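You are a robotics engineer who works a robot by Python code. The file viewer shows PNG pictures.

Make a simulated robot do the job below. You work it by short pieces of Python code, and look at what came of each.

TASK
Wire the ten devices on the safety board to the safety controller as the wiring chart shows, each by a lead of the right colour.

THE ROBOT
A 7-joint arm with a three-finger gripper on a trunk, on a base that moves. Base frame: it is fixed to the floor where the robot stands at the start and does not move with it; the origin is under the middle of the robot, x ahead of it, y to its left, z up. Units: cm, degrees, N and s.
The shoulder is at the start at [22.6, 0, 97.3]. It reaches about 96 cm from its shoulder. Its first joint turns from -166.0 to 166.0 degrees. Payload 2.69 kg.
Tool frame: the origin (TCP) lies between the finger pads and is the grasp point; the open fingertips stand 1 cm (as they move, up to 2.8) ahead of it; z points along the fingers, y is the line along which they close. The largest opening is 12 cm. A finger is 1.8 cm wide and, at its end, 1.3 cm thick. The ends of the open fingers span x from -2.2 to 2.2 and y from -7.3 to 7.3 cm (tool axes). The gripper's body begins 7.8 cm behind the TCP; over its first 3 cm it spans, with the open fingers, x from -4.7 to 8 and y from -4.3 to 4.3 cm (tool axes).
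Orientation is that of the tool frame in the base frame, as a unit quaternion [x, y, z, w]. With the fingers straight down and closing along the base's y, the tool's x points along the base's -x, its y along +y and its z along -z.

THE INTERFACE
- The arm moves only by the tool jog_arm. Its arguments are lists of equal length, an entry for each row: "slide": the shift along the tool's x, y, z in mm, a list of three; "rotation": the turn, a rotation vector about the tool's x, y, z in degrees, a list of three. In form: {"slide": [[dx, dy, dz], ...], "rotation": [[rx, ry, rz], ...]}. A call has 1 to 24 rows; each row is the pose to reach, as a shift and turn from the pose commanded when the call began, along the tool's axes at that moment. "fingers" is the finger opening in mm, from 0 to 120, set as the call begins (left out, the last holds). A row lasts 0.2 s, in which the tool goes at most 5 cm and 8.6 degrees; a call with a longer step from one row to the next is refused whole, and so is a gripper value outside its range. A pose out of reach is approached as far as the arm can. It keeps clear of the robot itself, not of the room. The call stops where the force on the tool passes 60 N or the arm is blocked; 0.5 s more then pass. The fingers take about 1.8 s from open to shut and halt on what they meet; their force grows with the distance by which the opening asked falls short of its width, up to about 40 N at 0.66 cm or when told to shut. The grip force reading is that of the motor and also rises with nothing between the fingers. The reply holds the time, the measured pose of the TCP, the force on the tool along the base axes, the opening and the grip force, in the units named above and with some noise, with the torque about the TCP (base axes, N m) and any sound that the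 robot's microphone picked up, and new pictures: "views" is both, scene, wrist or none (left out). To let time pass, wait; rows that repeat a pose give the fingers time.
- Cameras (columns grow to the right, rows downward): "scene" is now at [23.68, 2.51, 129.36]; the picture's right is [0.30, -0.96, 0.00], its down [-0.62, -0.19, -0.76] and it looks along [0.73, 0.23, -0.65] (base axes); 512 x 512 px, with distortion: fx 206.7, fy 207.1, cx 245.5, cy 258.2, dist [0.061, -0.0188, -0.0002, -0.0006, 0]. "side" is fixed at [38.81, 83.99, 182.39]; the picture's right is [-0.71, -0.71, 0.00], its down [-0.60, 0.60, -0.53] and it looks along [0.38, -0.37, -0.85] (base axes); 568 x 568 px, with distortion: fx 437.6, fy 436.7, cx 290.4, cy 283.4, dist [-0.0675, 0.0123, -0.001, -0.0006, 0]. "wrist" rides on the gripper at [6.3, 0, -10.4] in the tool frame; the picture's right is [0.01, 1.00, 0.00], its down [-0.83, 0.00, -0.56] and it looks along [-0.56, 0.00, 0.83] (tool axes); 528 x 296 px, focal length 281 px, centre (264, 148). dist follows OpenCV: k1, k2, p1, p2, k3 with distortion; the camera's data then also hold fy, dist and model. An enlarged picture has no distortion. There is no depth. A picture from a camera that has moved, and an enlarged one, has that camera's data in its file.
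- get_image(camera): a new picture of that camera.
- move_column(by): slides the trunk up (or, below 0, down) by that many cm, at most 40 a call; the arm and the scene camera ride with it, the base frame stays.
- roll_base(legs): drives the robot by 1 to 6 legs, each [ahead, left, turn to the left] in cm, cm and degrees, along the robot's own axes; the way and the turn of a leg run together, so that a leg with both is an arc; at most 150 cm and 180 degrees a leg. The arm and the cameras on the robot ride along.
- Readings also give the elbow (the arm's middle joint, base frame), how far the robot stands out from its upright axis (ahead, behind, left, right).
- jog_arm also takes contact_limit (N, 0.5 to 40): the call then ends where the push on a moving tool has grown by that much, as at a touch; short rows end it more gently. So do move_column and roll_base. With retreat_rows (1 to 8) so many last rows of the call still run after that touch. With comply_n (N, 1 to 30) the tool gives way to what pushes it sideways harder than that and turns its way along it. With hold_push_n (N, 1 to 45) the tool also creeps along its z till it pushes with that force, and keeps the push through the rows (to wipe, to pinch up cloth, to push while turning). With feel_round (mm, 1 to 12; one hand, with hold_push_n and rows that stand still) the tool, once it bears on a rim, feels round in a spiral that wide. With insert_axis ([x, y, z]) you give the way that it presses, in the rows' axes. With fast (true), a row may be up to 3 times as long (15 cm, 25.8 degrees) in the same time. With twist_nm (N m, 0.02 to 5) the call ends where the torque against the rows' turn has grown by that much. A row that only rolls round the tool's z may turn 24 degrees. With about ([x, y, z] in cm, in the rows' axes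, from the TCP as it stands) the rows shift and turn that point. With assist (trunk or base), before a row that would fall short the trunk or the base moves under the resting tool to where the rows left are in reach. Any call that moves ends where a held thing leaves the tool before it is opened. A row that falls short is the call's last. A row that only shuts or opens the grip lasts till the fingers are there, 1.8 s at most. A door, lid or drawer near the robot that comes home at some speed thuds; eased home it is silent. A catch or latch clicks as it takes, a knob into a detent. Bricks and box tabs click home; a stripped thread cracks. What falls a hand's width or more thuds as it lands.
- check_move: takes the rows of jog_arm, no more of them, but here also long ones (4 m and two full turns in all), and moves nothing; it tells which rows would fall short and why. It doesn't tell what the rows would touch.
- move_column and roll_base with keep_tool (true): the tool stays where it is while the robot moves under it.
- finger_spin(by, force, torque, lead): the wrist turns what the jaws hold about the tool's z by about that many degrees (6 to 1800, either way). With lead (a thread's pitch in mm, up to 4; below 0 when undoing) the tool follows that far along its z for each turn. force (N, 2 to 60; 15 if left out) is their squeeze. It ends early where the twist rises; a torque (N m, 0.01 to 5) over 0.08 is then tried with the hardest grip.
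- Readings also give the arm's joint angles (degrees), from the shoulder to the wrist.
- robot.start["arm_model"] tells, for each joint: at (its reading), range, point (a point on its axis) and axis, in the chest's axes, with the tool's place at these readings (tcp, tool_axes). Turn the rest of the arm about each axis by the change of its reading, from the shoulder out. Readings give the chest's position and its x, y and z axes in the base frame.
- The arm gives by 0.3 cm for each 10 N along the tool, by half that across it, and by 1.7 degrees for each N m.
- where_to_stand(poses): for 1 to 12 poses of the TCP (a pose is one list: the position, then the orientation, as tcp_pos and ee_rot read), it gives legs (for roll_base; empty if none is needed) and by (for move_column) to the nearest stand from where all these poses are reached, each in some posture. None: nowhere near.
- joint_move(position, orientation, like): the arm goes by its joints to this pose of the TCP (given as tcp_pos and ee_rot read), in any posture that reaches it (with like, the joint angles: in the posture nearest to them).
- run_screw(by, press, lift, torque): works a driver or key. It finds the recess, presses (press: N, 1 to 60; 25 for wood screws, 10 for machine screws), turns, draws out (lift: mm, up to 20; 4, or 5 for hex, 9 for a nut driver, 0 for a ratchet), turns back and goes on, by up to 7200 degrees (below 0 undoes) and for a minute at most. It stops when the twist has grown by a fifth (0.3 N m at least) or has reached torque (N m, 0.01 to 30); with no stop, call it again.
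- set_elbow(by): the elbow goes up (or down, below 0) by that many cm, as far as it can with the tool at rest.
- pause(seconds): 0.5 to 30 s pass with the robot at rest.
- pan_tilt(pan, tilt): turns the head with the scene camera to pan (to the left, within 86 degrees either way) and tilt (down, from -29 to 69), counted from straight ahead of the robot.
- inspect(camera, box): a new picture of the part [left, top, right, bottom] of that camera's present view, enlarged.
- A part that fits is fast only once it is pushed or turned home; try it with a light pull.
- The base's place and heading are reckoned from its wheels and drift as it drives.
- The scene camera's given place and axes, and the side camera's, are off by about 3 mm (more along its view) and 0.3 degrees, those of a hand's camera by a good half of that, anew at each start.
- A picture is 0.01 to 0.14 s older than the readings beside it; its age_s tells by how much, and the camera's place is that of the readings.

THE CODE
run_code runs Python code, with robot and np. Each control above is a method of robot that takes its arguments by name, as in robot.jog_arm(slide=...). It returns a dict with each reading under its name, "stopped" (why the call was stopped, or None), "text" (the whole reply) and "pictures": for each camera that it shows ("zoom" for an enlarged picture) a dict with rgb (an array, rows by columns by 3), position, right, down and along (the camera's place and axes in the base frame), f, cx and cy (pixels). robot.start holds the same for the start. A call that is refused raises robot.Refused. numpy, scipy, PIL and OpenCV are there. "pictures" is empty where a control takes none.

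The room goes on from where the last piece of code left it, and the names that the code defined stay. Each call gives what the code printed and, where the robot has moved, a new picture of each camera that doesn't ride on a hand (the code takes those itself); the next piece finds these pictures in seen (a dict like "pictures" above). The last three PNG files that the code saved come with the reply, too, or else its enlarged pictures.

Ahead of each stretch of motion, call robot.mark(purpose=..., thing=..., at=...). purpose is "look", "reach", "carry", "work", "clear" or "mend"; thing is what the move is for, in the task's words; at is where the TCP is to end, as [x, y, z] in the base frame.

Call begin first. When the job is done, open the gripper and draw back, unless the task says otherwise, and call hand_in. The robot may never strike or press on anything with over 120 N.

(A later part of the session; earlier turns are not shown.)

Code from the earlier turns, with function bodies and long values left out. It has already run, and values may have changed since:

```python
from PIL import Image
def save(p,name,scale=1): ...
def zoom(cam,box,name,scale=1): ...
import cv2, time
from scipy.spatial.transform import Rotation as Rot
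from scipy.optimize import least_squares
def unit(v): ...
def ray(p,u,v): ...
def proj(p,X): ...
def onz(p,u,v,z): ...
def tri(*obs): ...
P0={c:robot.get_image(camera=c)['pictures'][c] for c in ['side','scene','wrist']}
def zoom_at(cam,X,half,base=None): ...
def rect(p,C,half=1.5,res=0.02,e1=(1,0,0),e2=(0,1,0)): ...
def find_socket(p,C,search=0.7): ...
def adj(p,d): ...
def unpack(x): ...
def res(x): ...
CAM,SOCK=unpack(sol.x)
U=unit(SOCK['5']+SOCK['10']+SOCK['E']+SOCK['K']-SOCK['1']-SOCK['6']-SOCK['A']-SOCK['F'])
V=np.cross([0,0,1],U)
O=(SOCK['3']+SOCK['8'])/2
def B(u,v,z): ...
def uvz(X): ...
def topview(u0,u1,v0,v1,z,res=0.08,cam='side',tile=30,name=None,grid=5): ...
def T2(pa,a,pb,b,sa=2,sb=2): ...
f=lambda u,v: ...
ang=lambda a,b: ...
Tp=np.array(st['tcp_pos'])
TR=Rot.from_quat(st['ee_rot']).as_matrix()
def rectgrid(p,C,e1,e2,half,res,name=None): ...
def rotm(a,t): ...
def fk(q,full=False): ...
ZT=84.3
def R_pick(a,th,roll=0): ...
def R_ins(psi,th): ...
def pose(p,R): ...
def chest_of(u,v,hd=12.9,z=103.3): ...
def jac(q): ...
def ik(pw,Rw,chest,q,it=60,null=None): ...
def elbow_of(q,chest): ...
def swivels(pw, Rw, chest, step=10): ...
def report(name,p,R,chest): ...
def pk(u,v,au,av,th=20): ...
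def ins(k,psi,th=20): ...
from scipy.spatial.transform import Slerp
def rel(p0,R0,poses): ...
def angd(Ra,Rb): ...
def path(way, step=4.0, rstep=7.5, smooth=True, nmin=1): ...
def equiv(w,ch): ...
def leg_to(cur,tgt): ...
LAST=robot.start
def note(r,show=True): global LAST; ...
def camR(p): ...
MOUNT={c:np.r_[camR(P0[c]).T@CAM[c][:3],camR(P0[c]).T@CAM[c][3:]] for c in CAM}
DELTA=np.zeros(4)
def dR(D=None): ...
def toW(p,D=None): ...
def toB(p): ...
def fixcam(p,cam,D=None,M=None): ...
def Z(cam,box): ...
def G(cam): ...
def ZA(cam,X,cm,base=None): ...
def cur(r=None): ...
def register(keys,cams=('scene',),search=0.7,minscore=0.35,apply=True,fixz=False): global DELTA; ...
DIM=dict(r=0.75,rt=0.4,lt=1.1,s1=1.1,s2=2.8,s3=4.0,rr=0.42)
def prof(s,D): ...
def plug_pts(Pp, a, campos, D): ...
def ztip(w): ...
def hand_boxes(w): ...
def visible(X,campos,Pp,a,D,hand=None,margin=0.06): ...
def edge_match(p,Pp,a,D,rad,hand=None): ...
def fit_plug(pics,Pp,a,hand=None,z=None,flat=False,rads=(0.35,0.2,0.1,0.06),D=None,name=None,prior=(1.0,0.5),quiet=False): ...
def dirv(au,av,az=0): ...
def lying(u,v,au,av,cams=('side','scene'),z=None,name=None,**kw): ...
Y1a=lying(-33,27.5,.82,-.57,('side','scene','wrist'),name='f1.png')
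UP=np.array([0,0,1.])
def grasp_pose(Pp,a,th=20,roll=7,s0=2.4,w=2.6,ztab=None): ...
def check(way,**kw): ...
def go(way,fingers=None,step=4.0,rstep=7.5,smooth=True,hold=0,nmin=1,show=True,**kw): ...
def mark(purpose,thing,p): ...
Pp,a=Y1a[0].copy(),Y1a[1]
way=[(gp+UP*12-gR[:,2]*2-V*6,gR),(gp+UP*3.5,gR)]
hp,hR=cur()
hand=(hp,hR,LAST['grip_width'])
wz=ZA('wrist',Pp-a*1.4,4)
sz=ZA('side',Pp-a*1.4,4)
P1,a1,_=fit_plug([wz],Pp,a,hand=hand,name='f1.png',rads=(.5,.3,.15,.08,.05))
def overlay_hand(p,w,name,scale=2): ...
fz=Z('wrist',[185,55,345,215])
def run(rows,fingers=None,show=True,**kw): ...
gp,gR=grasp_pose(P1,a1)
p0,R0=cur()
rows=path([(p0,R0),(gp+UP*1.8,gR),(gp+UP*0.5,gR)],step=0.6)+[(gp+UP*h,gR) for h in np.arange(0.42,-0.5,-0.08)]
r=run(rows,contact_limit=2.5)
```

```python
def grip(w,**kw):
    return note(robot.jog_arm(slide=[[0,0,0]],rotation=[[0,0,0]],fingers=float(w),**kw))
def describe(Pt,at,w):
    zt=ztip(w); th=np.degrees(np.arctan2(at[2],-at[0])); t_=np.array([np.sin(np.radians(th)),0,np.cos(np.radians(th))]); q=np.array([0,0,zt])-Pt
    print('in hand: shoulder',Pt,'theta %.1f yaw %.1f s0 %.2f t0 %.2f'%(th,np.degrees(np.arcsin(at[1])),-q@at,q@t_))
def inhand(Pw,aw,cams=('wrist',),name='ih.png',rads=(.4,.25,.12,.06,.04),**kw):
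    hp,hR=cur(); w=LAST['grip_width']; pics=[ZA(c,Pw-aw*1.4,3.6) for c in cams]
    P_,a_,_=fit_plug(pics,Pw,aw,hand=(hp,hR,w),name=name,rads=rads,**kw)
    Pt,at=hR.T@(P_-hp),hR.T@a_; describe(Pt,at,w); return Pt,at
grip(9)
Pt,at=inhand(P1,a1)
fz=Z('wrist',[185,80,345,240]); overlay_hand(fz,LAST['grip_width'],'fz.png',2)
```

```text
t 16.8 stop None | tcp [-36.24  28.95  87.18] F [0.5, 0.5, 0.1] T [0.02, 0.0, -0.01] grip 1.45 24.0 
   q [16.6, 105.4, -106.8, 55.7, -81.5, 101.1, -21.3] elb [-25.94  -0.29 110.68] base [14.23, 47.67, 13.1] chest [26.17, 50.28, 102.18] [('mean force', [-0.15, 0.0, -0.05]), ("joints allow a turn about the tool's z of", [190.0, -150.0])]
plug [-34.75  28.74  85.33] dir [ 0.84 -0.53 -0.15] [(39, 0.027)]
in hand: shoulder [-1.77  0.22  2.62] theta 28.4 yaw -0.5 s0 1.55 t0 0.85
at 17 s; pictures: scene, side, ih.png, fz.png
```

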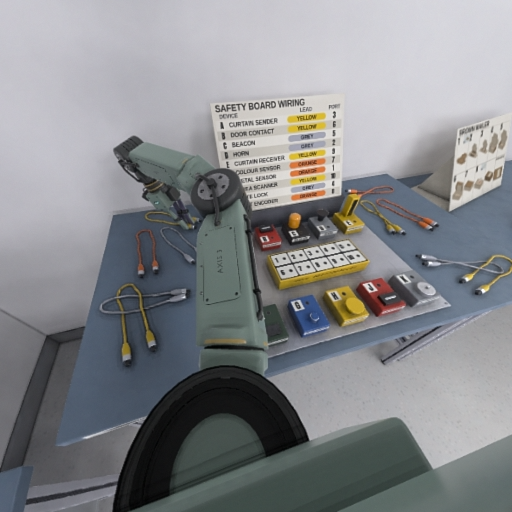

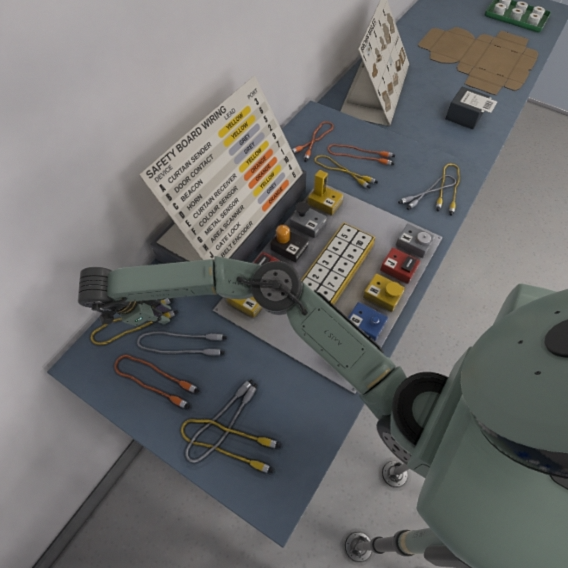

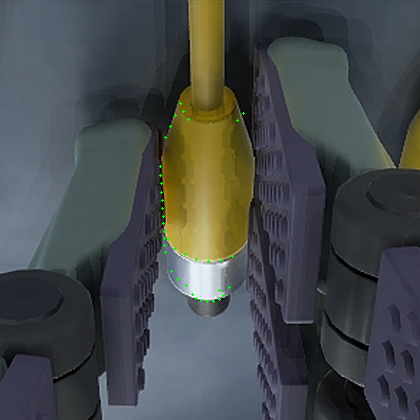

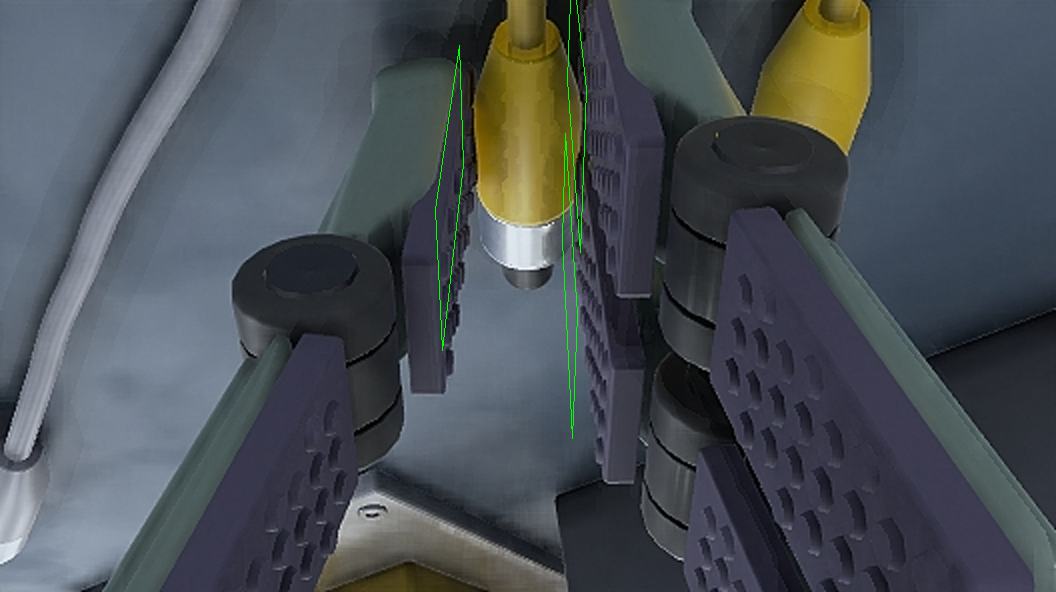

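```python
def edge_score(p,Pp,a,D,hand=None,ok=None):
    if 'lab' not in p: p['lab']=cv2.GaussianBlur(np.sqrt(p['rgb'].astype(np.float32)+5)*16,(0,0),0.8)
    X,Tn=plug_pts(Pp,a,p['position'],D)
    uv=proj(p,X); tt=proj(p,X+0.01*Tn)-uv; tt/=np.linalg.norm(tt,axis=1)[:,None]; nn=np.c_[-tt[:,1],tt[:,0]]
    sc=p['f']/((Pp-p['position'])@p['along']); d=max(1.0,0.05*sc)
    Q=np.stack([uv+nn*d,uv-nn*d]).astype(np.float32); g=cv2.remap(p['lab'],Q[...,0],Q[...,1],cv2.INTER_LINEAR,borderMode=cv2.BORDER_REPLICATE)
    s=np.minimum(np.linalg.norm(g[0]-g[1],axis=1),45)
    return s[ok].sum() if ok is not None else s.sum()
def coarse(pics,Pp,a,axes,rngs,hand=None,rot=None,step=0.08):
    import itertools
    oks=[visible(plug_pts(Pp,a,p['position'],DIM)[0],p['position'],Pp,a,DIM,hand) for p in pics]; best=(-1,)
    grids=[np.arange(-r,r+1e-6,step) for r in rngs]; angs=[0] if rot is None else rot[1]
    for an in angs:
        a_=a if rot is None else rotm(rot[0],np.radians(an))@a; c=Pp-a*2+a_*2
        for o in itertools.product(*grids):
            P_=c+np.array(o)@np.array(axes); s=sum(edge_score(p,P_,a_,DIM,ok=k) for p,k in zip(pics,oks))
            if s>best[0]: best=(s,P_,a_)
    return best[1],best[2]
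def inhand(Pw,aw,cams=('wrist',),name='ih.png',rng=(.56,.4),rots=(0,),prior=(0.3,0.1),**kw):
    hp,hR=cur(); w=LAST['grip_width']; pics=[ZA(c,Pw-aw*1.4,3.6) for c in cams]; hand=(hp+hR[:,1]*0.15,hR,w+0.45)
    P_,a_=coarse(pics,Pw,aw,[aw,hR[:,1]],rng,hand,(hR[:,1],rots))
    P_,a_,_=fit_plug(pics,P_,a_,hand=hand,name=name,rads=(.12,.08,.05,.04),prior=prior,**kw)
    Pt,at=hR.T@(P_-hp),hR.T@a_; describe(Pt,at,w); return Pt,at
t=time.time(); Pt,at=inhand(P1,a1); print(time.time()-t)
Pt2,at2=inhand(P1,a1,z=P1[2],flat=True,name='ih2.png')
```

```text
plug [-33.9   28.24  84.86] dir [ 0.84 -0.54  0.  ] [(63, 0.014)]
in hand: shoulder [-2.54  0.19  3.4 ] theta 19.5 yaw 0.2 s0 2.65 t0 0.13
1.620466709136963
plug [-33.94  28.25  84.89] dir [ 0.84 -0.54  0.  ] [(63, 0.013)]
in hand: shoulder [-2.51  0.19  3.36] theta 19.7 yaw 0.2 s0 2.61 t0 0.17
at 17 s; pictures: ih.png, ih2.png
```

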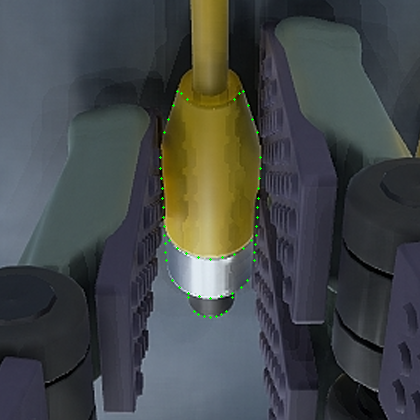

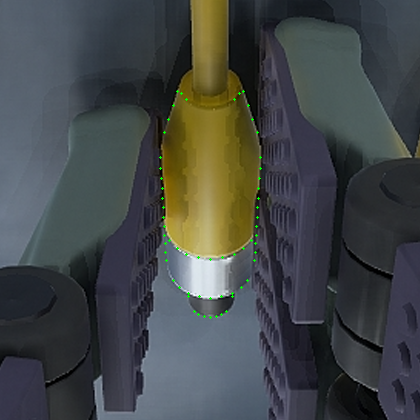

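```python
SUV={k:uvz(SOCK[k]) for k in SOCK}
OBST={'ctrl':('b',(-14.2,-4.9,84),(12.6,4.9,88.83)),'board':('b',(-28,-20.4,84),(26,20.4,84.8)),'table':('b',(-63,-23.2,80),(60,45,84.25)),'chartbase':('b',(-23.6,22,84),(22,45,91)),'chart':('b',(-22,23.5,90),(21,45,130))}
for k in 'ABCDE':
    u=SUV[k][0]-0.7; OBST['dev'+k]=('b',(u-3.3,10.2,84),(u+3.3,18.6,88.21))
    OBST['f'+k]={'A':('b',(u-1.2,15.2,88),(u+1.2,17.6,95.6)),'E':('b',(u-1.2,15.2,88),(u+1.2,17.6,95.6)),'B':('b',(u-2.2,15,88),(u+2.2,17.7,89.3)),'C':('c',(u,16.35),1.7,93),'D':('c',(u,16.35),2,92)}[k]
for k in 'FGHJK':
    u=SUV[k][0]-0.7; OBST['dev'+k]=('b',(u-3.3,-18.6,84),(u+3.3,-10.2,88.21))
    OBST['f'+k]={'F':('b',(u-2.2,-17.7,88),(u+2.2,-15,88.5)),'G':('c',(u,-16.35),1.0,90.0),'H':('c',(u,-16.35),2.05,90.2),'J':('b',(u-2.2,-17.7,88),(u+2.2,-15.05,89.25)),'K':('c',(u,-16.35),2.0,89.45)}[k]
OBST['pinK']=('c',(SUV['K'][0]-.7,-16.35),0.3,90.2)
FILLED=[]
def hand_pts(w,dy=0.15):
    P=[]
    for lo,hi in hand_boxes(w):
        g=[np.linspace(lo[i],hi[i],max(2,int((hi[i]-lo[i])/0.5)+1)) for i in range(3)]; X=np.stack(np.meshgrid(*g),-1).reshape(-1,3)
        X=X[((abs(X-lo)<1e-6)|(abs(X-hi)<1e-6)).any(1)]
        if hi[2]<=-13.5 and lo[0]==-hi[0]: X=X[np.hypot(X[:,0],X[:,1])>1]; X[:,:2]*=(hi[0]/np.hypot(X[:,0],X[:,1]))[:,None]
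        P.append(X+([0,dy,0] if hi[2]>-7 else 0))
    c=np.stack(np.meshgrid([4.5,6.3,8.2],[-1.5,0,1.5],[-13,-11,-9.5]),-1).reshape(-1,3)
    return np.vstack(P+[c])
def clearance(poses,w,skip=(),extra=None,top=3,plugs=None):
    H=hand_pts(w); best={}
    if extra is not None: H=np.vstack([H,extra])
    ob=dict(OBST)
    for k in (FILLED if plugs is None else plugs): ob['plug'+k]=('c',SUV[k][:2],0.75,SUV[k][2]+4.5)
    for p,R in poses:
        X=p+H@R.T; Y=np.c_[(X-O)@U,(X-O)@V,X[:,2]]
        for k,o in ob.items():
            if k in skip: continue
            if o[0]=='b': q=np.maximum(np.array(o[1])-Y,Y-np.array(o[2]))
            else: q=np.c_[np.hypot(Y[:,0]-o[1][0],Y[:,1]-o[1][1])-o[2],Y[:,2]-o[3]]
            d=(np.linalg.norm(np.maximum(q,0),axis=1)+np.minimum(q.max(1),0)).min(); best[k]=min(best.get(k,99),d)
    return [(k,round(float(d),2)) for k,d in sorted(best.items(),key=lambda t:t[1])[:top]]
def ins_pose(k,psi,Pt,at,h=0.0,X=None):
    # shoulder h above the socket face, plug upright
    hd=V*np.cos(np.radians(psi))-U*np.sin(np.radians(psi)); e2=unit(np.array([0,0,1.])-at*at[2])
    R=np.c_[-UP,hd,np.cross(-UP,hd)]@np.c_[at,e2,np.cross(at,e2)].T
    return (SOCK[k] if X is None else X)+UP*h-R@Pt,R
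def slerp(Ra,Rb,f): return Slerp([0,1],Rot.from_matrix([Ra,Rb]))(f).as_matrix()
def via(X,R,Pt): return (np.array(X)-R@Pt,R)
def plugpts(Pt,at): return np.array([Pt+at*s for s in(1.2,0.6,0)])
ip,iR=ins_pose('A',15,Pt,at); p0,R0=cur()
way=[(p0+UP*3,R0),via(B(-32.5,23,92),slerp(R0,iR,0.2),Pt),via(B(-27,13,94),slerp(R0,iR,0.65),Pt),via(B(-21.5,11.3,93),iR,Pt),(ip+UP*3.0,iR)]
rows=path([(p0,R0)]+way); print(clearance(rows,1.5,extra=plugpts(Pt,at),top=5),clearance([(ip,iR)],2.6,top=5))
if check(way+[(ip,iR)]):
    mark('carry','yellow lead to the curtain sender A',ip)
    go(way,fingers=8)
    hp,hR=cur(); Pt3,at3=inhand(hp+hR@Pt,hR@at,rots=(-6,-3,0,3,6))
    w=G('wrist'); save(w,'w.png',2)
```

```text
[('devA', 1.8), ('fA', 1.93), ('table', 3.35), ('ctrl', 4.65), ('board', 5.21)] [('devA', 0.52), ('fA', 1.82), ('ctrl', 2.02), ('devB', 2.88), ('board', 3.93)]
15 every row is in reach
t 20.3 stop None | tcp [-18.77   9.23  94.6 ] F [-0.3, 1.0, 0.4] T [0.01, 0.01, 0.03] grip 1.45 40.1 
   q [109.9, 65.6, -80.5, 142.3, -115.9, 46.4, 16.8] elb [ -0.28 -42.65  87.89] base [14.23, 47.67, 13.1] chest [26.09, 50.48, 102.35] [("joints allow a turn about the tool's z of", [170.0, -250.0])]
   err [-0.14  0.14  0.09] 0.33
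plug [-20.28  12.37  91.28] dir [ 0.01 -0.01 -1.  ] [(65, 0.015)]
in hand: shoulder [-2.27  0.16  3.46] theta 18.9 yaw 0.4 s0 2.41 t0 -0.05
at 23 s; pictures: scene, side, ih.png, w.png
```

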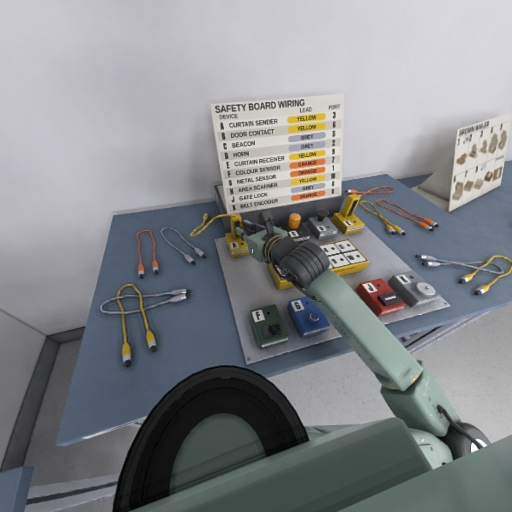

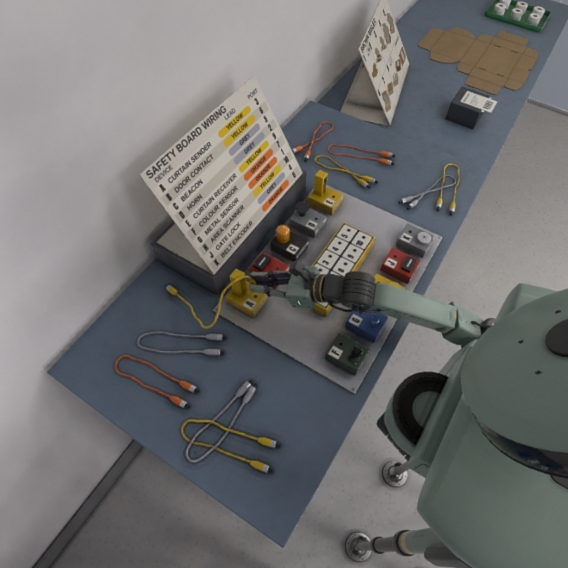

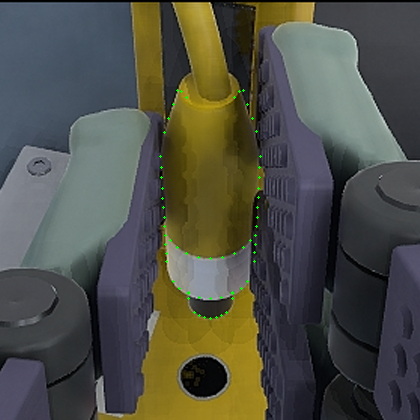

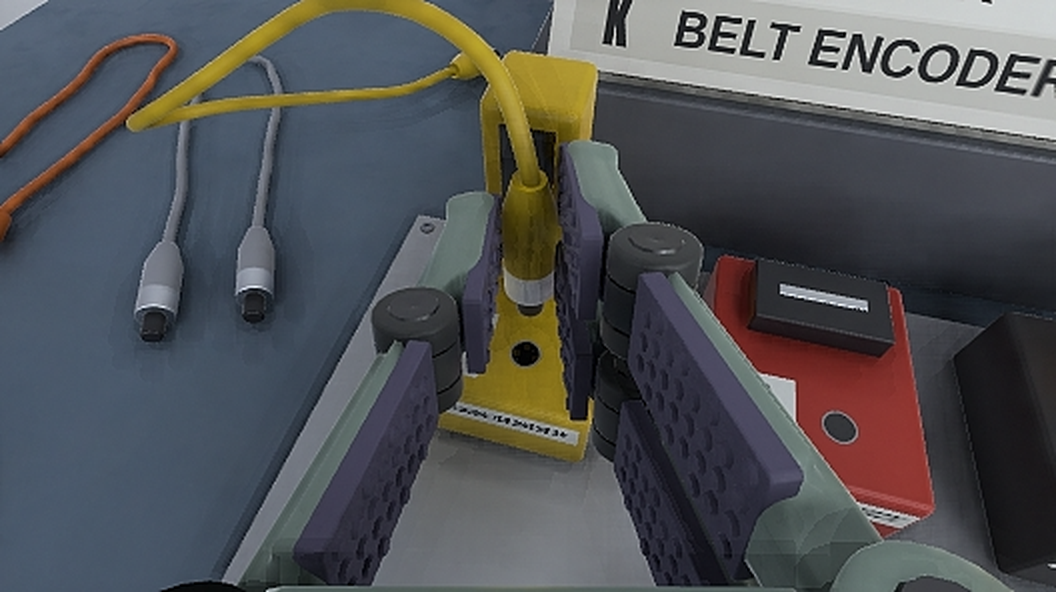

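```python
def local_fix(p,k,search=0.7,minscore=0.3,X0=None):
    C=SOCK[k] if X0 is None else X0
    X,s,im=find_socket(p,C,search)
    print('  ',p['cam'],'socket',k,'off',np.array([(X-C)@U,(X-C)@V]),'score %.2f'%s)
    if s<minscore: return p,None,im
    q=dict(p); d=unit(X-p['position']); sh=C-X
    q['position']=p['position']+(sh-d*(sh@d)*(0 if p['cam']=='wrist' else 1))
    return q,X,im
hp,hR=cur(); w_=LAST['grip_width']; hand=(hp+hR[:,1]*0.15,hR,w_+0.3)
pics=[];tl=[]
for c in('wrist','side','scene'):
    p=ZA(c,SOCK['A']+UP*3,4.5); q,X,im=local_fix(p,'A'); pics.append(q); tl.append(im)
Pw,aw,_=fit_plug(pics,hp+hR@Pt,hR@at,hand=hand,name='ih.png',rads=(.3,.2,.12,.08,.05))
print('offset',uvz(Pw)-SUV['A'])
Image.fromarray(np.hstack(tl)).save('reg.png')
pb=ZA('wrist',SOCK['B'],2); local_fix(pb,'B')
for p in pics: fit_plug([p],Pw,aw,hand=hand,rads=(.12,.08,.05))
```

```text
wrist socket A off [-0.08 -0.33] score 1.59
   side socket A off [ 0.   -0.01] score 0.46
   scene socket A off [ 0.01 -0.02] score 0.60
plug [-20.16  11.96  91.04] dir [ 0.05 -0.1  -0.99] [(60, 0.027), (13, 0.05), (12, 0.039)]
offset [ 0.18 -0.21  2.83]
   wrist socket B off [-0.17 -0.31] score 0.57
plug [-20.28  12.57  90.07] dir [ 0.08 -0.12 -0.99] [(58, 0.026)]
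plug [-19.9   12.12  90.14] dir [-0.04 -0.17 -0.98] [(13, 0.013)]
plug [-20.16  12.99  91.58] dir [ 0.09  0.27 -0.96] [(15, 0.017)]
at 24 s; pictures: ih.png, reg.png
```

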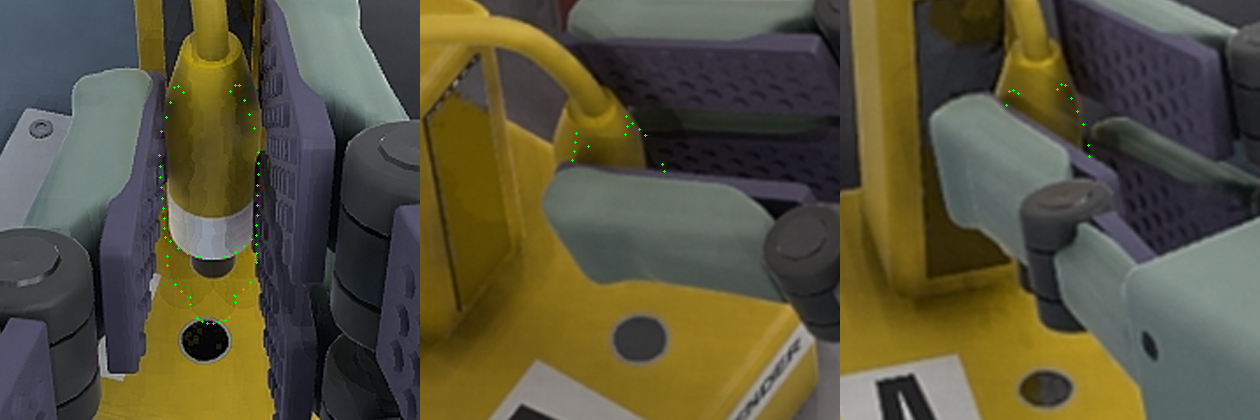

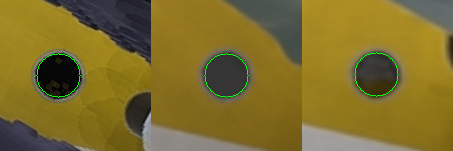

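```python
L=[]
for u,v,au,av in [(-35.8,10.9,.48,-.88),(-32.3,12.8,.48,-.88),(-50.7,9.8,.05,-1),(-46.7,10.1,.05,-1),(-51.9,-13.7,.2,-1),(-46.9,-12.2,.25,-1)]:
    a_=dirv(au,av); P_=B(u,v,85.0)-a_*1.1; pics=[ZA(c,P_-a_*1.4,4) for c in('side','scene')]
    P_,a_,ms=fit_plug(pics,P_,a_,rads=(.35,.2,.1,.06,.06),name='f%d.png'%(len(L)%2)); L.append([P_,a_,pics])
keys=list(DIM); D=dict(DIM)
for it in range(3):
    MS=[[edge_match(p,P_,a_,D,0.08) for p in pics] for P_,a_,pics in L]
    def rs(x):
        Dd=dict(zip(keys,x[:7])); r=[]
        for i,(P_,a_,pics) in enumerate(L):
            y=x[7+5*i:12+5*i]; b1=unit(np.cross(a_,UP)); Pn=P_+y[:3]; an=unit(a_+b1*y[3]+UP*y[4])
            for p,m in zip(pics,MS[i]):
                X,_=plug_pts(Pn,an,p['position'],Dd); r.append((((proj(p,X)-m['uv'])*m['nn']).sum(1)/m['sc']/0.015*m['w'])[m['ok']])
        return np.concatenate(r)
    s=least_squares(rs,np.r_[[D[k] for k in keys],np.zeros(5*len(L))],loss='soft_l1',max_nfev=10); D=dict(zip(keys,s.x[:7]))
    for i,l in enumerate(L):
        y=s.x[7+5*i:12+5*i]; l[0]=l[0]+y[:3]; l[1]=unit(l[1]+unit(np.cross(l[1],UP))*y[3]+UP*y[4])
    print({k:round(v,3) for k,v in D.items()})
print([round(l[0][2],2) for l in L])
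p=ZA('wrist',hp+hR@(Pt-at*1),3); save(p,'wz.png',3)
```

```text
plug [-36.31  11.71  84.97] dir [ 0.48 -0.88 -0.01] [(64, 0.014), (70, 0.016)]
plug [-32.83  13.66  84.96] dir [ 0.48 -0.88 -0.01] [(64, 0.012), (71, 0.014)]
plug [-50.84  10.62  84.85] dir [ 0.1  -0.99 -0.01] [(71, 0.008), (71, 0.015)]
plug [-46.88  11.03  84.89] dir [ 0.1  -0.99 -0.01] [(71, 0.009), (71, 0.012)]
plug [-52.23 -12.81  84.87] dir [ 0.19 -0.98 -0.01] [(64, 0.01), (71, 0.009)]
plug [-47.14 -11.32  84.89] dir [ 0.27 -0.96 -0.01] [(64, 0.008), (71, 0.01)]
{'r': np.float64(0.748), 'rt': np.float64(0.396), 'lt': np.float64(1.043), 's1': np.float64(1.157), 's2': np.float64(2.859), 's3': np.float64(4.03), 'rr': np.float64(0.428)}
{'r': np.float64(0.748), 'rt': np.float64(0.395), 'lt': np.float64(1.044), 's1': np.float64(1.158), 's2': np.float64(2.858), 's3': np.float64(4.03), 'rr': np.float64(0.429)}
{'r': np.float64(0.748), 'rt': np.float64(0.395), 'lt': np.float64(1.044), 's1': np.float64(1.158), 's2': np.float64(2.86), 's3': np.float64(4.03), 'rr': np.float64(0.429)}
[np.float64(84.92), np.float64(84.92), np.float64(84.87), np.float64(84.91), np.float64(84.89), np.float64(84.9)]
at 24 s; pictures: f0.png, f1.png, wz.png
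```

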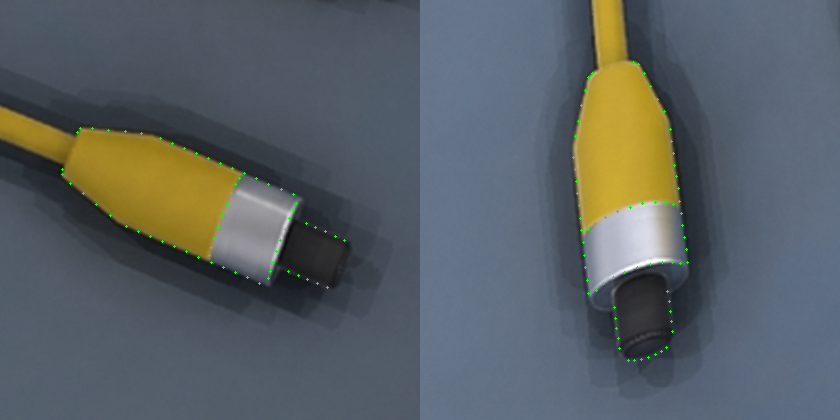

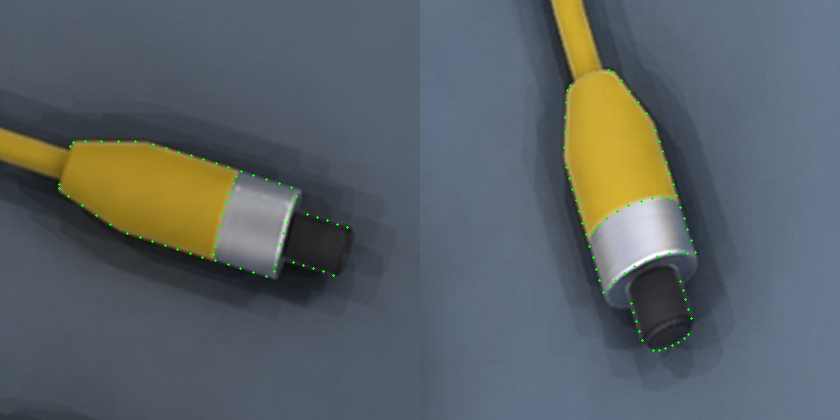

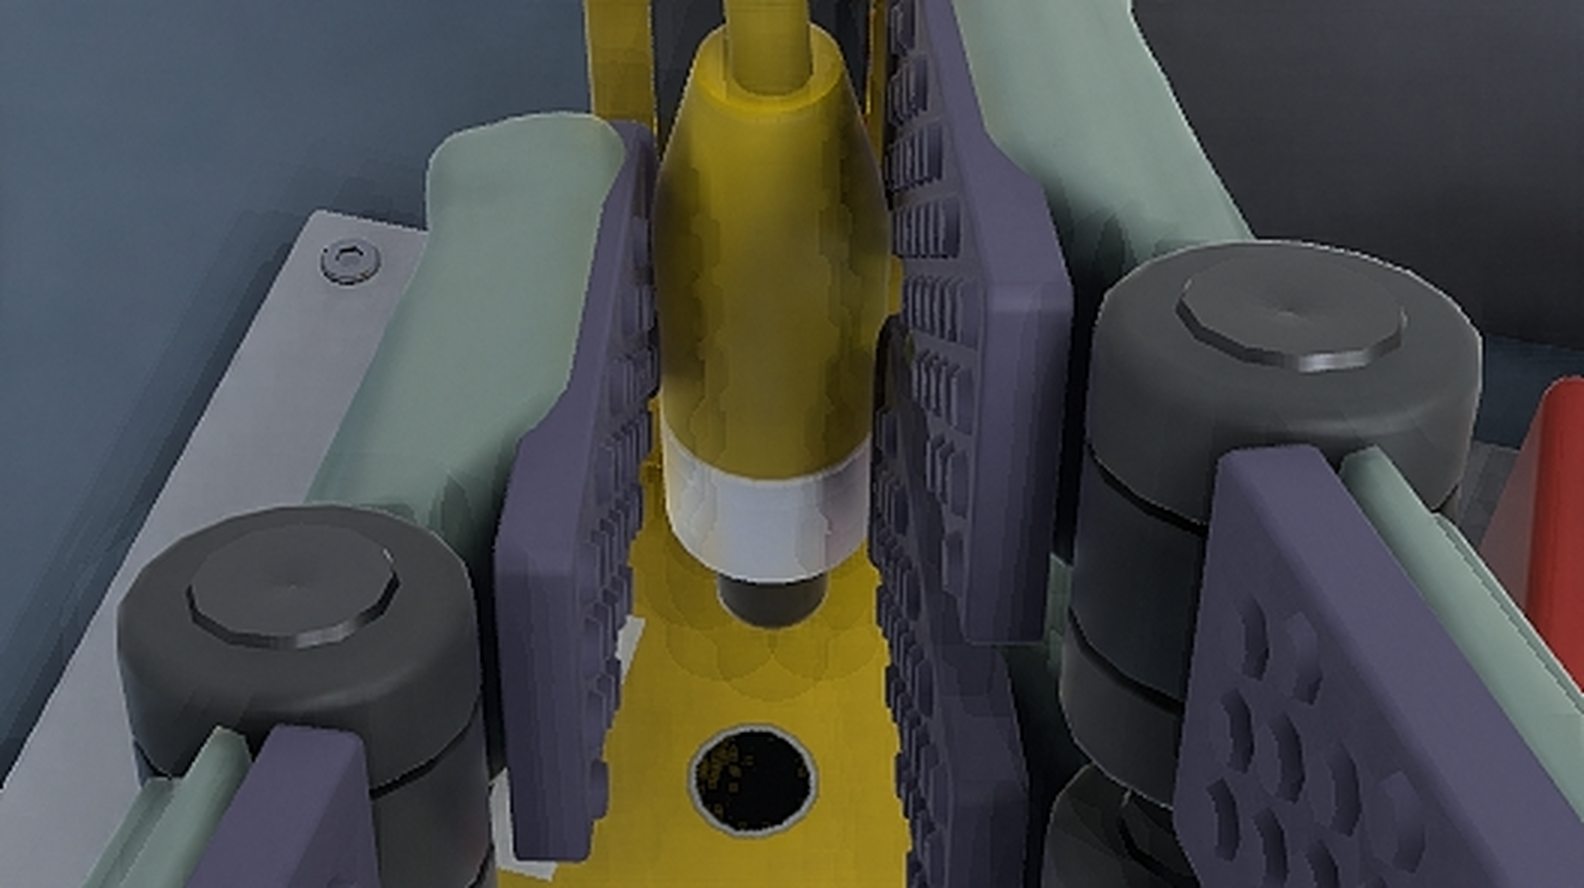

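```python
DIM=dict(r=0.748,rt=0.396,lt=1.044,s1=1.158,s2=2.86,s3=4.03,rr=0.429); ZT=84.15
SPEC=[('sil','tip',t,sg) for t in np.linspace(.2,.85,5) for sg in(1,-1)]+[('sil','body',t,sg) for t in np.linspace(.05,.95,14) for sg in(1,-1)]+[('sil','tap',t,sg) for t in np.linspace(.15,.85,6) for sg in(1,-1)]\
 +[('cir',c,f,0) for c in('ring','sh') for f in np.radians(np.linspace(-70,70,13))]+[('cir','end',f,0) for f in np.radians(np.linspace(-70,70,11))]+[('cir','rear',f,0) for f in np.radians([-110,-90,-70,-50,-25,0,25,50,70,90,110])]
hand=(hp+hR[:,1]*0.15,hR,w_+0.5)
for i in range(3):
    p=ZA('wrist',hp+hR@(Pt3-at3*1.4),3.2)
    Pw,aw,_=fit_plug([p],hp+hR@Pt3,hR@at3,hand=hand,name='ih.png',rads=(.08,.05,.04,.03,.03),prior=(1,.5))
    describe(hR.T@(Pw-hp),hR.T@aw,w_); print(hR.T@(p['position']-hp),hR.T@p['along'])
# rear of the plug by side camera and wrist
ps=ZA('side',SOCK['A']+UP*5,4.5); save(ps,'ps.png',1.5); pc=ZA('scene',SOCK['A']+UP*5,4.5)
X=Pw-aw*4.03; print(proj(ps,X)*1.5)
def sock_wrist(keys,base=None):
    base=base or G('wrist'); H,W=base['rgb'].shape[:2]; obs=[]
    for k in keys:
        u,v=proj(base,SOCK[k])
        if not(8<u<W-8 and 8<v<H-8): continue
        z=ZA('wrist',SOCK[k],2,base); X,s,im=find_socket(z,SOCK[k],0.6); print('  ',k,(X-SOCK[k])@np.c_[U,V],round(s,2))
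        if s>0.3: obs.append((k,z['position'],unit(X-z['position'])))
    return obs
obs=sock_wrist(['A','B','C'])
def solve_shift(obs,zprior=None):
    A=np.zeros((3,3));b=np.zeros(3)
    for k,o,d in obs:
        M=np.eye(3)-np.outer(d,d); A+=M; b+=M@(o-SOCK[k])
    if zprior is not None: A[2,2]+=zprior[1]; b[2]+=zprior[1]*zprior[0]
    return np.linalg.solve(A,b)
sh=solve_shift(obs); print('sockets seen at',sh@np.c_[U,V,UP])
```

```text
plug [-20.33  11.99  91.75] dir [-0.02 -0.01 -1.  ] [(90, 0.013)]
in hand: shoulder [-1.95  0.02  2.97] theta 19.5 yaw -1.0 s0 1.95 t0 0.33
[  6.55  -0.05 -10.37] [-0.55  0.    0.83]
plug [-20.32  11.98  91.77] dir [-0.01 -0.01 -1.  ] [(90, 0.011)]
in hand: shoulder [-1.93  0.02  2.95] theta 19.6 yaw -0.9 s0 1.93 t0 0.35
[  6.55  -0.05 -10.37] [-0.55  0.    0.83]
plug [-20.33  11.99  91.75] dir [-0.02 -0.01 -1.  ] [(90, 0.01)]
in hand: shoulder [-1.94  0.02  2.96] theta 19.5 yaw -1.0 s0 1.94 t0 0.34
[  6.55  -0.05 -10.37] [-0.55  0.    0.83]
[429.91 377.85]
   A [-0.07 -0.34] 1.46
   B [-0.17 -0.31] 0.57
sockets seen at [-0.1  -0.23 -0.16]
at 24 s; pictures: ih.png, ps.png
```

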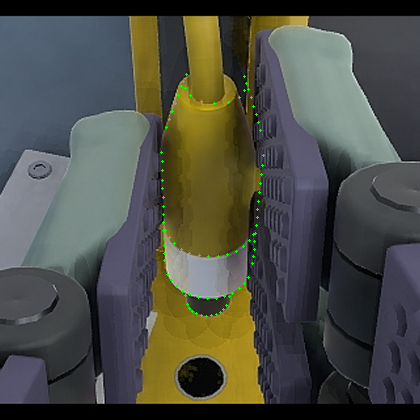

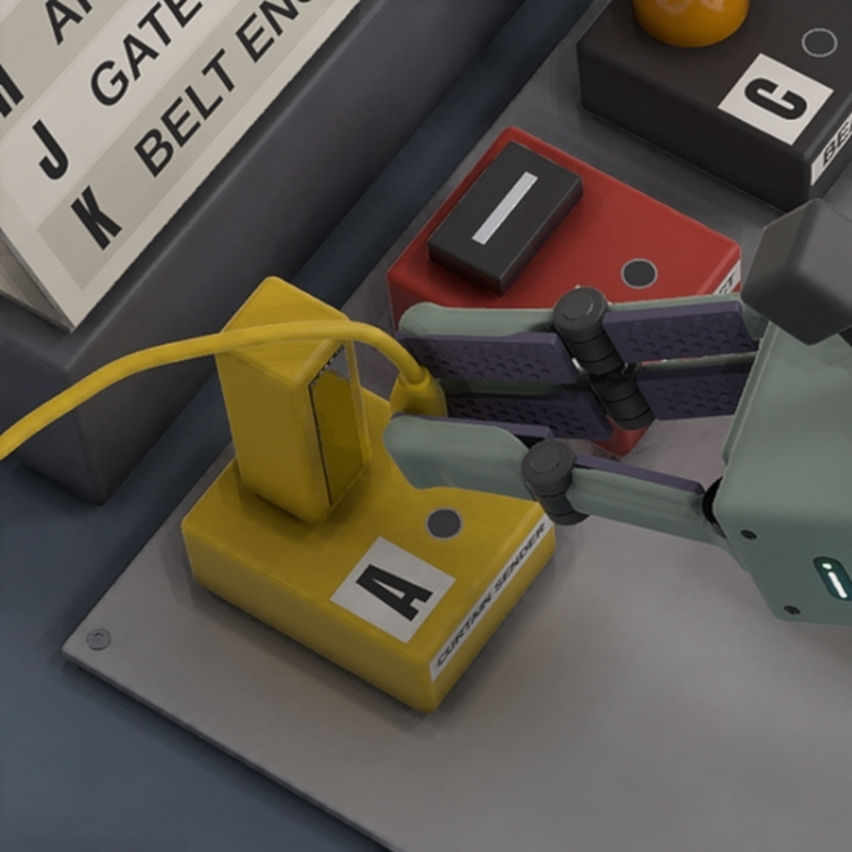

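```python
def fit_hand(Pt,at,name='ih.png',rng=(.4,.32),sd=0.02,sth=0.02,rots=(0,),quiet=False):
    # held plug in the tool frame; its depth and pitch are held near the given ones
    p=ZA('wrist',cur()[0]+cur()[1]@(Pt-at*1.4),3.2); q=dict(p); q.update(WCAM)
    w=LAST['grip_width']; hand=(np.array([0,.15,0]),np.eye(3),w+0.5); Y=np.array([0,1.,0])
    P_,a_=coarse([q],Pt,at,[at,Y],rng,hand,(Y,rots),step=0.05); tdir=np.cross(Y,at); a0=a_.copy(); c0=Pt-at*2.4
    for rad in(.1,.06,.04,.03):
        m=edge_match(q,P_,a_,DIM,rad,hand)
        def ap(x): return P_+x[:3],unit(a_+Y*x[3]+tdir*x[4])
        def rs(x):
            Pn,an=ap(x); X,_=plug_pts(Pn,an,q['position'],DIM)
            return np.r_[(((proj(q,X)-m['uv'])*m['nn']).sum(1)/m['sc']/0.015*m['w'])[m['ok']],[((Pn-an*2.4-c0)@tdir)/sd]*6,[((an-a0)@tdir)/sth]*3]
        s=least_squares(rs,np.zeros(5),loss='soft_l1',x_scale=[1,1,1,.3,.3],max_nfev=20); P_,a_=ap(s.x)
    X,_=plug_pts(P_,a_,q['position'],DIM); uv=proj(q,X); e=((uv-m['uv'])*m['nn']).sum(1)/m['sc']
    im=cv2.resize((255*(p['rgb']/255.)**0.7).astype(np.uint8),None,fx=2,fy=2,interpolation=cv2.INTER_CUBIC)
    for t_,o in zip(uv,m['ok']):
        if o: cv2.circle(im,tuple(np.round(t_*2+.5).astype(int)),1,(0,255,0),-1)
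    if name: Image.fromarray(im[:,300:756]).save(name)
    if not quiet: describe(P_,a_,w); print('   n',m['ok'].sum(),'med',np.median(abs(e[m['ok']])).round(3))
    return P_,a_
# wrist camera in the tool frame, from the start readings
pw=fixcam(robot.start['pictures']['wrist'] if 'wrist' in robot.start['pictures'] else P0['wrist'],'wrist',np.zeros(4))
WCAM=dict(position=TR.T@(pw['position']-Tp),right=TR.T@pw['right'],down=TR.T@pw['down'],along=TR.T@pw['along']); print(WCAM)
p=G('wrist'); print(hR.T@(p['position']-hp),hR.T@p['right'],hR.T@p['along'], MOUNT['wrist'])
r=robot.get_image(camera='wrist'); print(r.keys())
Pt4,at4=fit_hand(Pt2,at2)
pw=ZA('wrist',hp+hR@Pt4,3.2); ww=dict(pw); ww['position']=pw['position']-sh
X=hp+hR@(Pt4-at4*4.03); uv=proj(pw,X)
Xr,e=tri((ww,*uv),(ps,416/1.5,381/1.5)); print('rear by stereo',uvz(Xr),e,'by model',uvz(X-sh))
```

```text
{'position': array([  6.47,   0.02, -10.41]), 'right': array([0.01, 1.  , 0.  ]), 'down': array([-0.83,  0.01, -0.55]), 'along': array([-0.55,  0.  ,  0.83])}
[  6.55  -0.05 -10.37] [0. 1. 0.] [-0.55  0.    0.83] [-0.04 -0.09 -0.04  0.16 -0.1  -0.1 ]
dict_keys(['stopped', 'text', 'taken', 'pictures'])
in hand: shoulder [-2.27  0.11  3.27] theta 19.5 yaw 0.9 s0 2.35 t0 0.16
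   n 90 med 0.011
rear by stereo [-20.31  12.49  95.4 ] [0.06, 0.06] by model [-20.25  12.41  95.53]
at 24 s; pictures: ih.png
```

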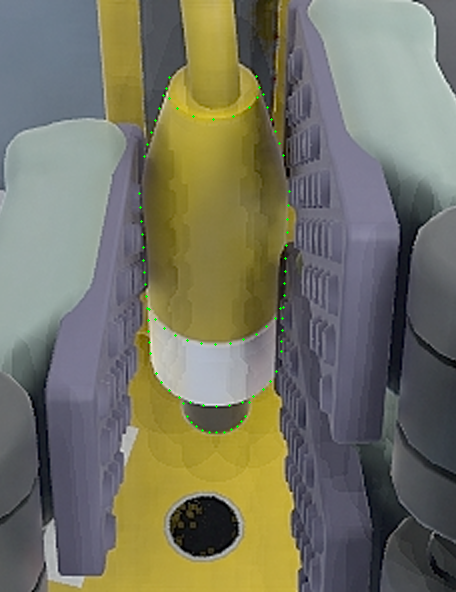

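```python
WR=np.c_[WCAM['right'],WCAM['down'],WCAM['along']]; u_,_,v_=np.linalg.svd(WR); WR=u_@v_
def tool_of(p):
    R=camR(p)@WR.T; u_,_,v_=np.linalg.svd(R); R=u_@v_; return p['position']-R@WCAM['position'],R
def cur(r=None): return tool_of(G('wrist'))
DELTA[:3]-=sh
def see_socket(k,name=None,search=0.6):
    z=ZA('wrist',SOCK[k],2); X,s,im=find_socket(z,SOCK[k],search)
    if name: Image.fromarray(im).save(name)
    print('   socket',k,'seen off by',(X-SOCK[k])@np.c_[U,V],'score %.2f'%s); return X,s
def tip_state(k,X,Pt,at):
    hp,hR=cur(); tip=hp+hR@(Pt+at*DIM['lt']); aw=hR@at
    print('   tip - socket',(tip-X)@np.c_[U,V,UP],'lean deg',np.degrees(aw@np.c_[U,V])); return tip-X
Pt,at=Pt4+np.cross([0,1,0],at4)*0.04+at4*0.06,at4; describe(Pt,at,1.45)
XA,_=see_socket('A'); tip_state('A',XA,Pt,at)
ip,iR=ins_pose('A',15,Pt,at,X=XA)
go([(ip+UP*1.35,iR)],step=0.8,hold=1)
p=ZA('wrist',XA+UP*1,2.5); save(p,'wz.png',2)
XA,_=see_socket('A','reg.png'); tip_state('A',XA,Pt,at)
```

```text
in hand: shoulder [-2.31  0.11  3.32] theta 19.5 yaw 0.9 s0 2.41 t0 0.12
   socket A seen off by [-0.   -0.01] score 1.44
   tip - socket [0.06 0.33 2.25] lean deg [ 0.72 -0.06]
t 25.0 stop None | tcp [-18.73   8.86  92.73] F [-0.5, 0.6, -0.5] T [-0.03, 0.02, 0.01] grip 1.45 40.4 
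   q [112.3, 63.4, -84.1, 142.5, -116.6, 45.1, 14.7] elb [ -1.18 -43.64  86.76] base [14.23, 47.67, 13.1] chest [26.1, 50.47, 102.35] [("joints allow a turn about the tool's z of", [180.0, -250.0])]
   err [ 0.02 -0.12 -0.08] 0.53
   socket A seen off by [-0.09  0.01] score 0.52
   tip - socket [-0.05 -0.14  0.35] lean deg [-0.4  -0.27]
at 25 s; pictures: scene, side, wz.png, reg.png
```

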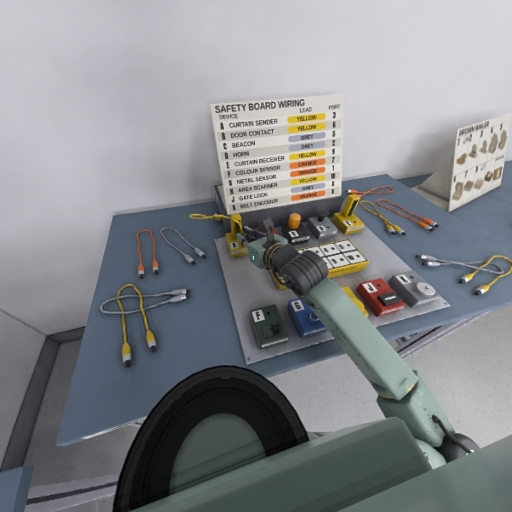

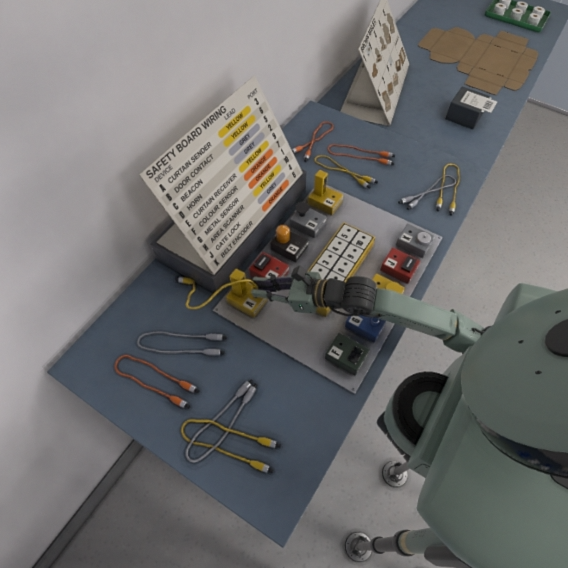

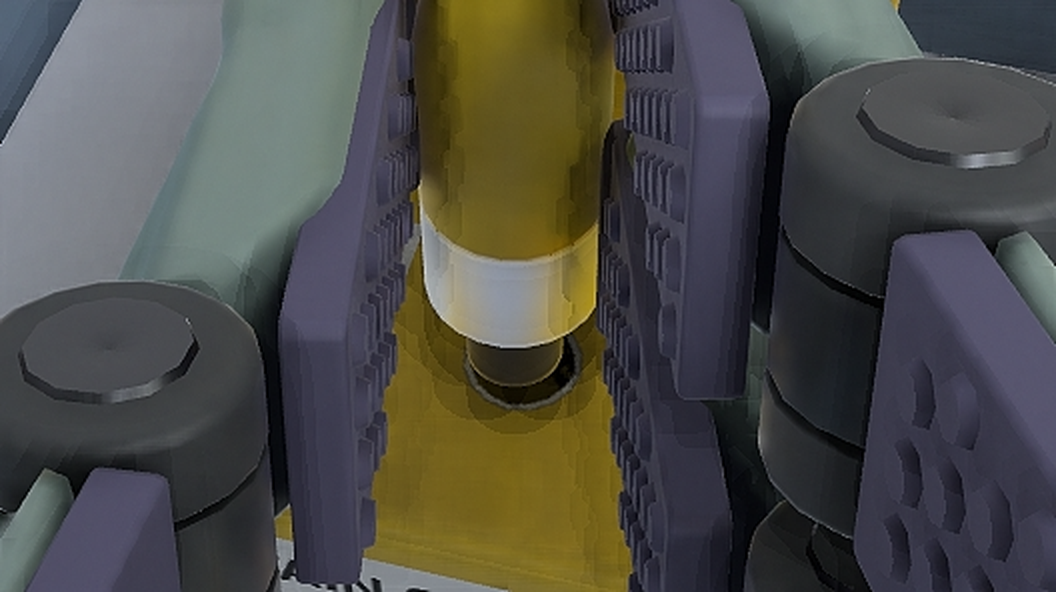

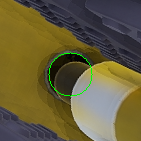

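```python
def find_socket2(p,C,search=0.3,arc=100):
    im,g=rect(p,C,half=search+0.8,res=0.01); Gm=np.log(im.astype(float).mean(2)+12)
    d=p['position']-C; ang0=np.arctan2(d[1],d[0]); res=0.01; n=70; k=np.arange(-n,n+1)*res; a,b=np.meshgrid(k,k); R=np.hypot(a,b)
    m=abs((np.arctan2(b,a)-ang0+np.pi)%(2*np.pi)-np.pi)<np.radians(arc)
    kin=np.exp(-((R-RIN+0.035)/0.022)**2)*m; kout=np.exp(-((R-RIN-0.035)/0.022)**2)*m; K=kout/kout.sum()-kin/kin.sum()
    sc=cv2.filter2D(Gm,-1,K); c=len(g)//2; ns=int(search/res); sub=sc[c-ns:c+ns+1,c-ns:c+ns+1]; i,j=np.unravel_index(sub.argmax(),sub.shape); i+=c-ns; j+=c-ns
    im=(255*(im/255.)**0.7).astype(np.uint8); cv2.circle(im,(int(j),int(i)),int(RIN/res),(0,255,0),1)
    return np.array(C)+[g[j],g[i],0],sc[i,j],im
zb_=ZA('wrist',SOCK['B'],1.5)
for RIN in(0.42,0.43,0.44,0.45,0.46,0.47): print(RIN,round(find_socket2(zb_,SOCK['B'],0.3,180)[1],3),end='; ')
```

```text
0.42 0.353; 0.43 0.426; 0.44 0.574; 0.45 0.674; 0.46 0.705; 0.47 0.651;
at 25 s; pictures: 271_zoom.png
```

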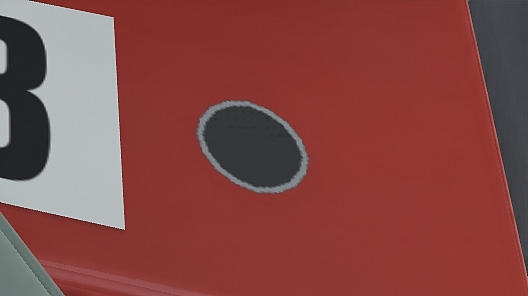

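```python
RIN=0.457
def align_state(k,Pt,at,name='reg.png',search=0.3):
    z=ZA('wrist',SOCK[k]+UP*.5,2); hp,hR=tool_of(z); X,s,im=find_socket2(z,SOCK[k],search)
    tip=hp+hR@(Pt+at*DIM['lt'])
    if name:
        v=cv2.resize((255*(z['rgb']/255.)**0.7).astype(np.uint8),None,fx=2,fy=2,interpolation=cv2.INTER_CUBIC); an=np.linspace(0,6.283,40)
        for C,r,col in((X,RIN,(0,255,0)),(tip,0.396,(255,0,0))):
            for q in proj(z,C+r*np.c_[np.cos(an),np.sin(an),0*an]): cv2.circle(v,tuple(np.round(q*2+.5).astype(int)),1,col,-1)
        Image.fromarray(v[60:532,292:764]).save(name)
    print('   socket',k,'off',(X-SOCK[k])@np.c_[U,V],'score %.2f'%s,'| tip - socket',(tip-X)@np.c_[U,V,UP],'lean',np.degrees((hR@at)@np.c_[U,V]))
    return tip-X,hp,hR
e,hp,hR=align_state('A',Pt,at)
c=np.array([-e[0],-e[1],0])
rows=[(hp+c,hR)]+[(hp+c-UP*h,hR) for h in np.arange(0.1,e[2]+1.044+0.25,0.1)]
mark('work','yellow lead into the curtain sender A',rows[-1][0])
r=run(rows,contact_limit=8); print(r['text'].split('head pan')[1])
e,hp,hR=align_state('A',Pt,at,'reg2.png')
```

```text
socket A off [-0.12  0.03] score 1.03 | tip - socket [-0.02 -0.16  0.35] lean [-0.4  -0.27]
t 28.7 stop stopped in row 16: the force on the tool changed by as much as was asked; the commanded pose now lies on the row's line, as far along as the tool got | tcp [-18.79   9.14  91.81] F [-2.0, -3.2, 0.4] T [-0.11, 0.03, -0.01] grip 1.45 40.1 
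   q [112.8, 62.1, -85.8, 142.5, -118.6, 44.8, 14.1] elb [ -1.57 -43.93  85.84] base [14.23, 47.67, 13.1] chest [26.09, 50.46, 102.34] [("joints allow a turn about the tool's z of", [180.0, -250.0]), ('stopped in row 16', "the force on the tool changed by as much as was asked; the commanded pose now lies on the row's line, as far along as the tool got")]
, tilt: [-15.1, 48.0]
stopped in row 16: the force on the tool changed by as much as was asked; the commanded pose now lies on the row's line, as far along as the tool got
   socket A off [ 0.27 -0.05] score 0.20 | tip - socket [-0.3   0.24 -0.69] lean [-0.12 -0.03]
at 29 s; pictures: scene, side, reg.png, reg2.png
```

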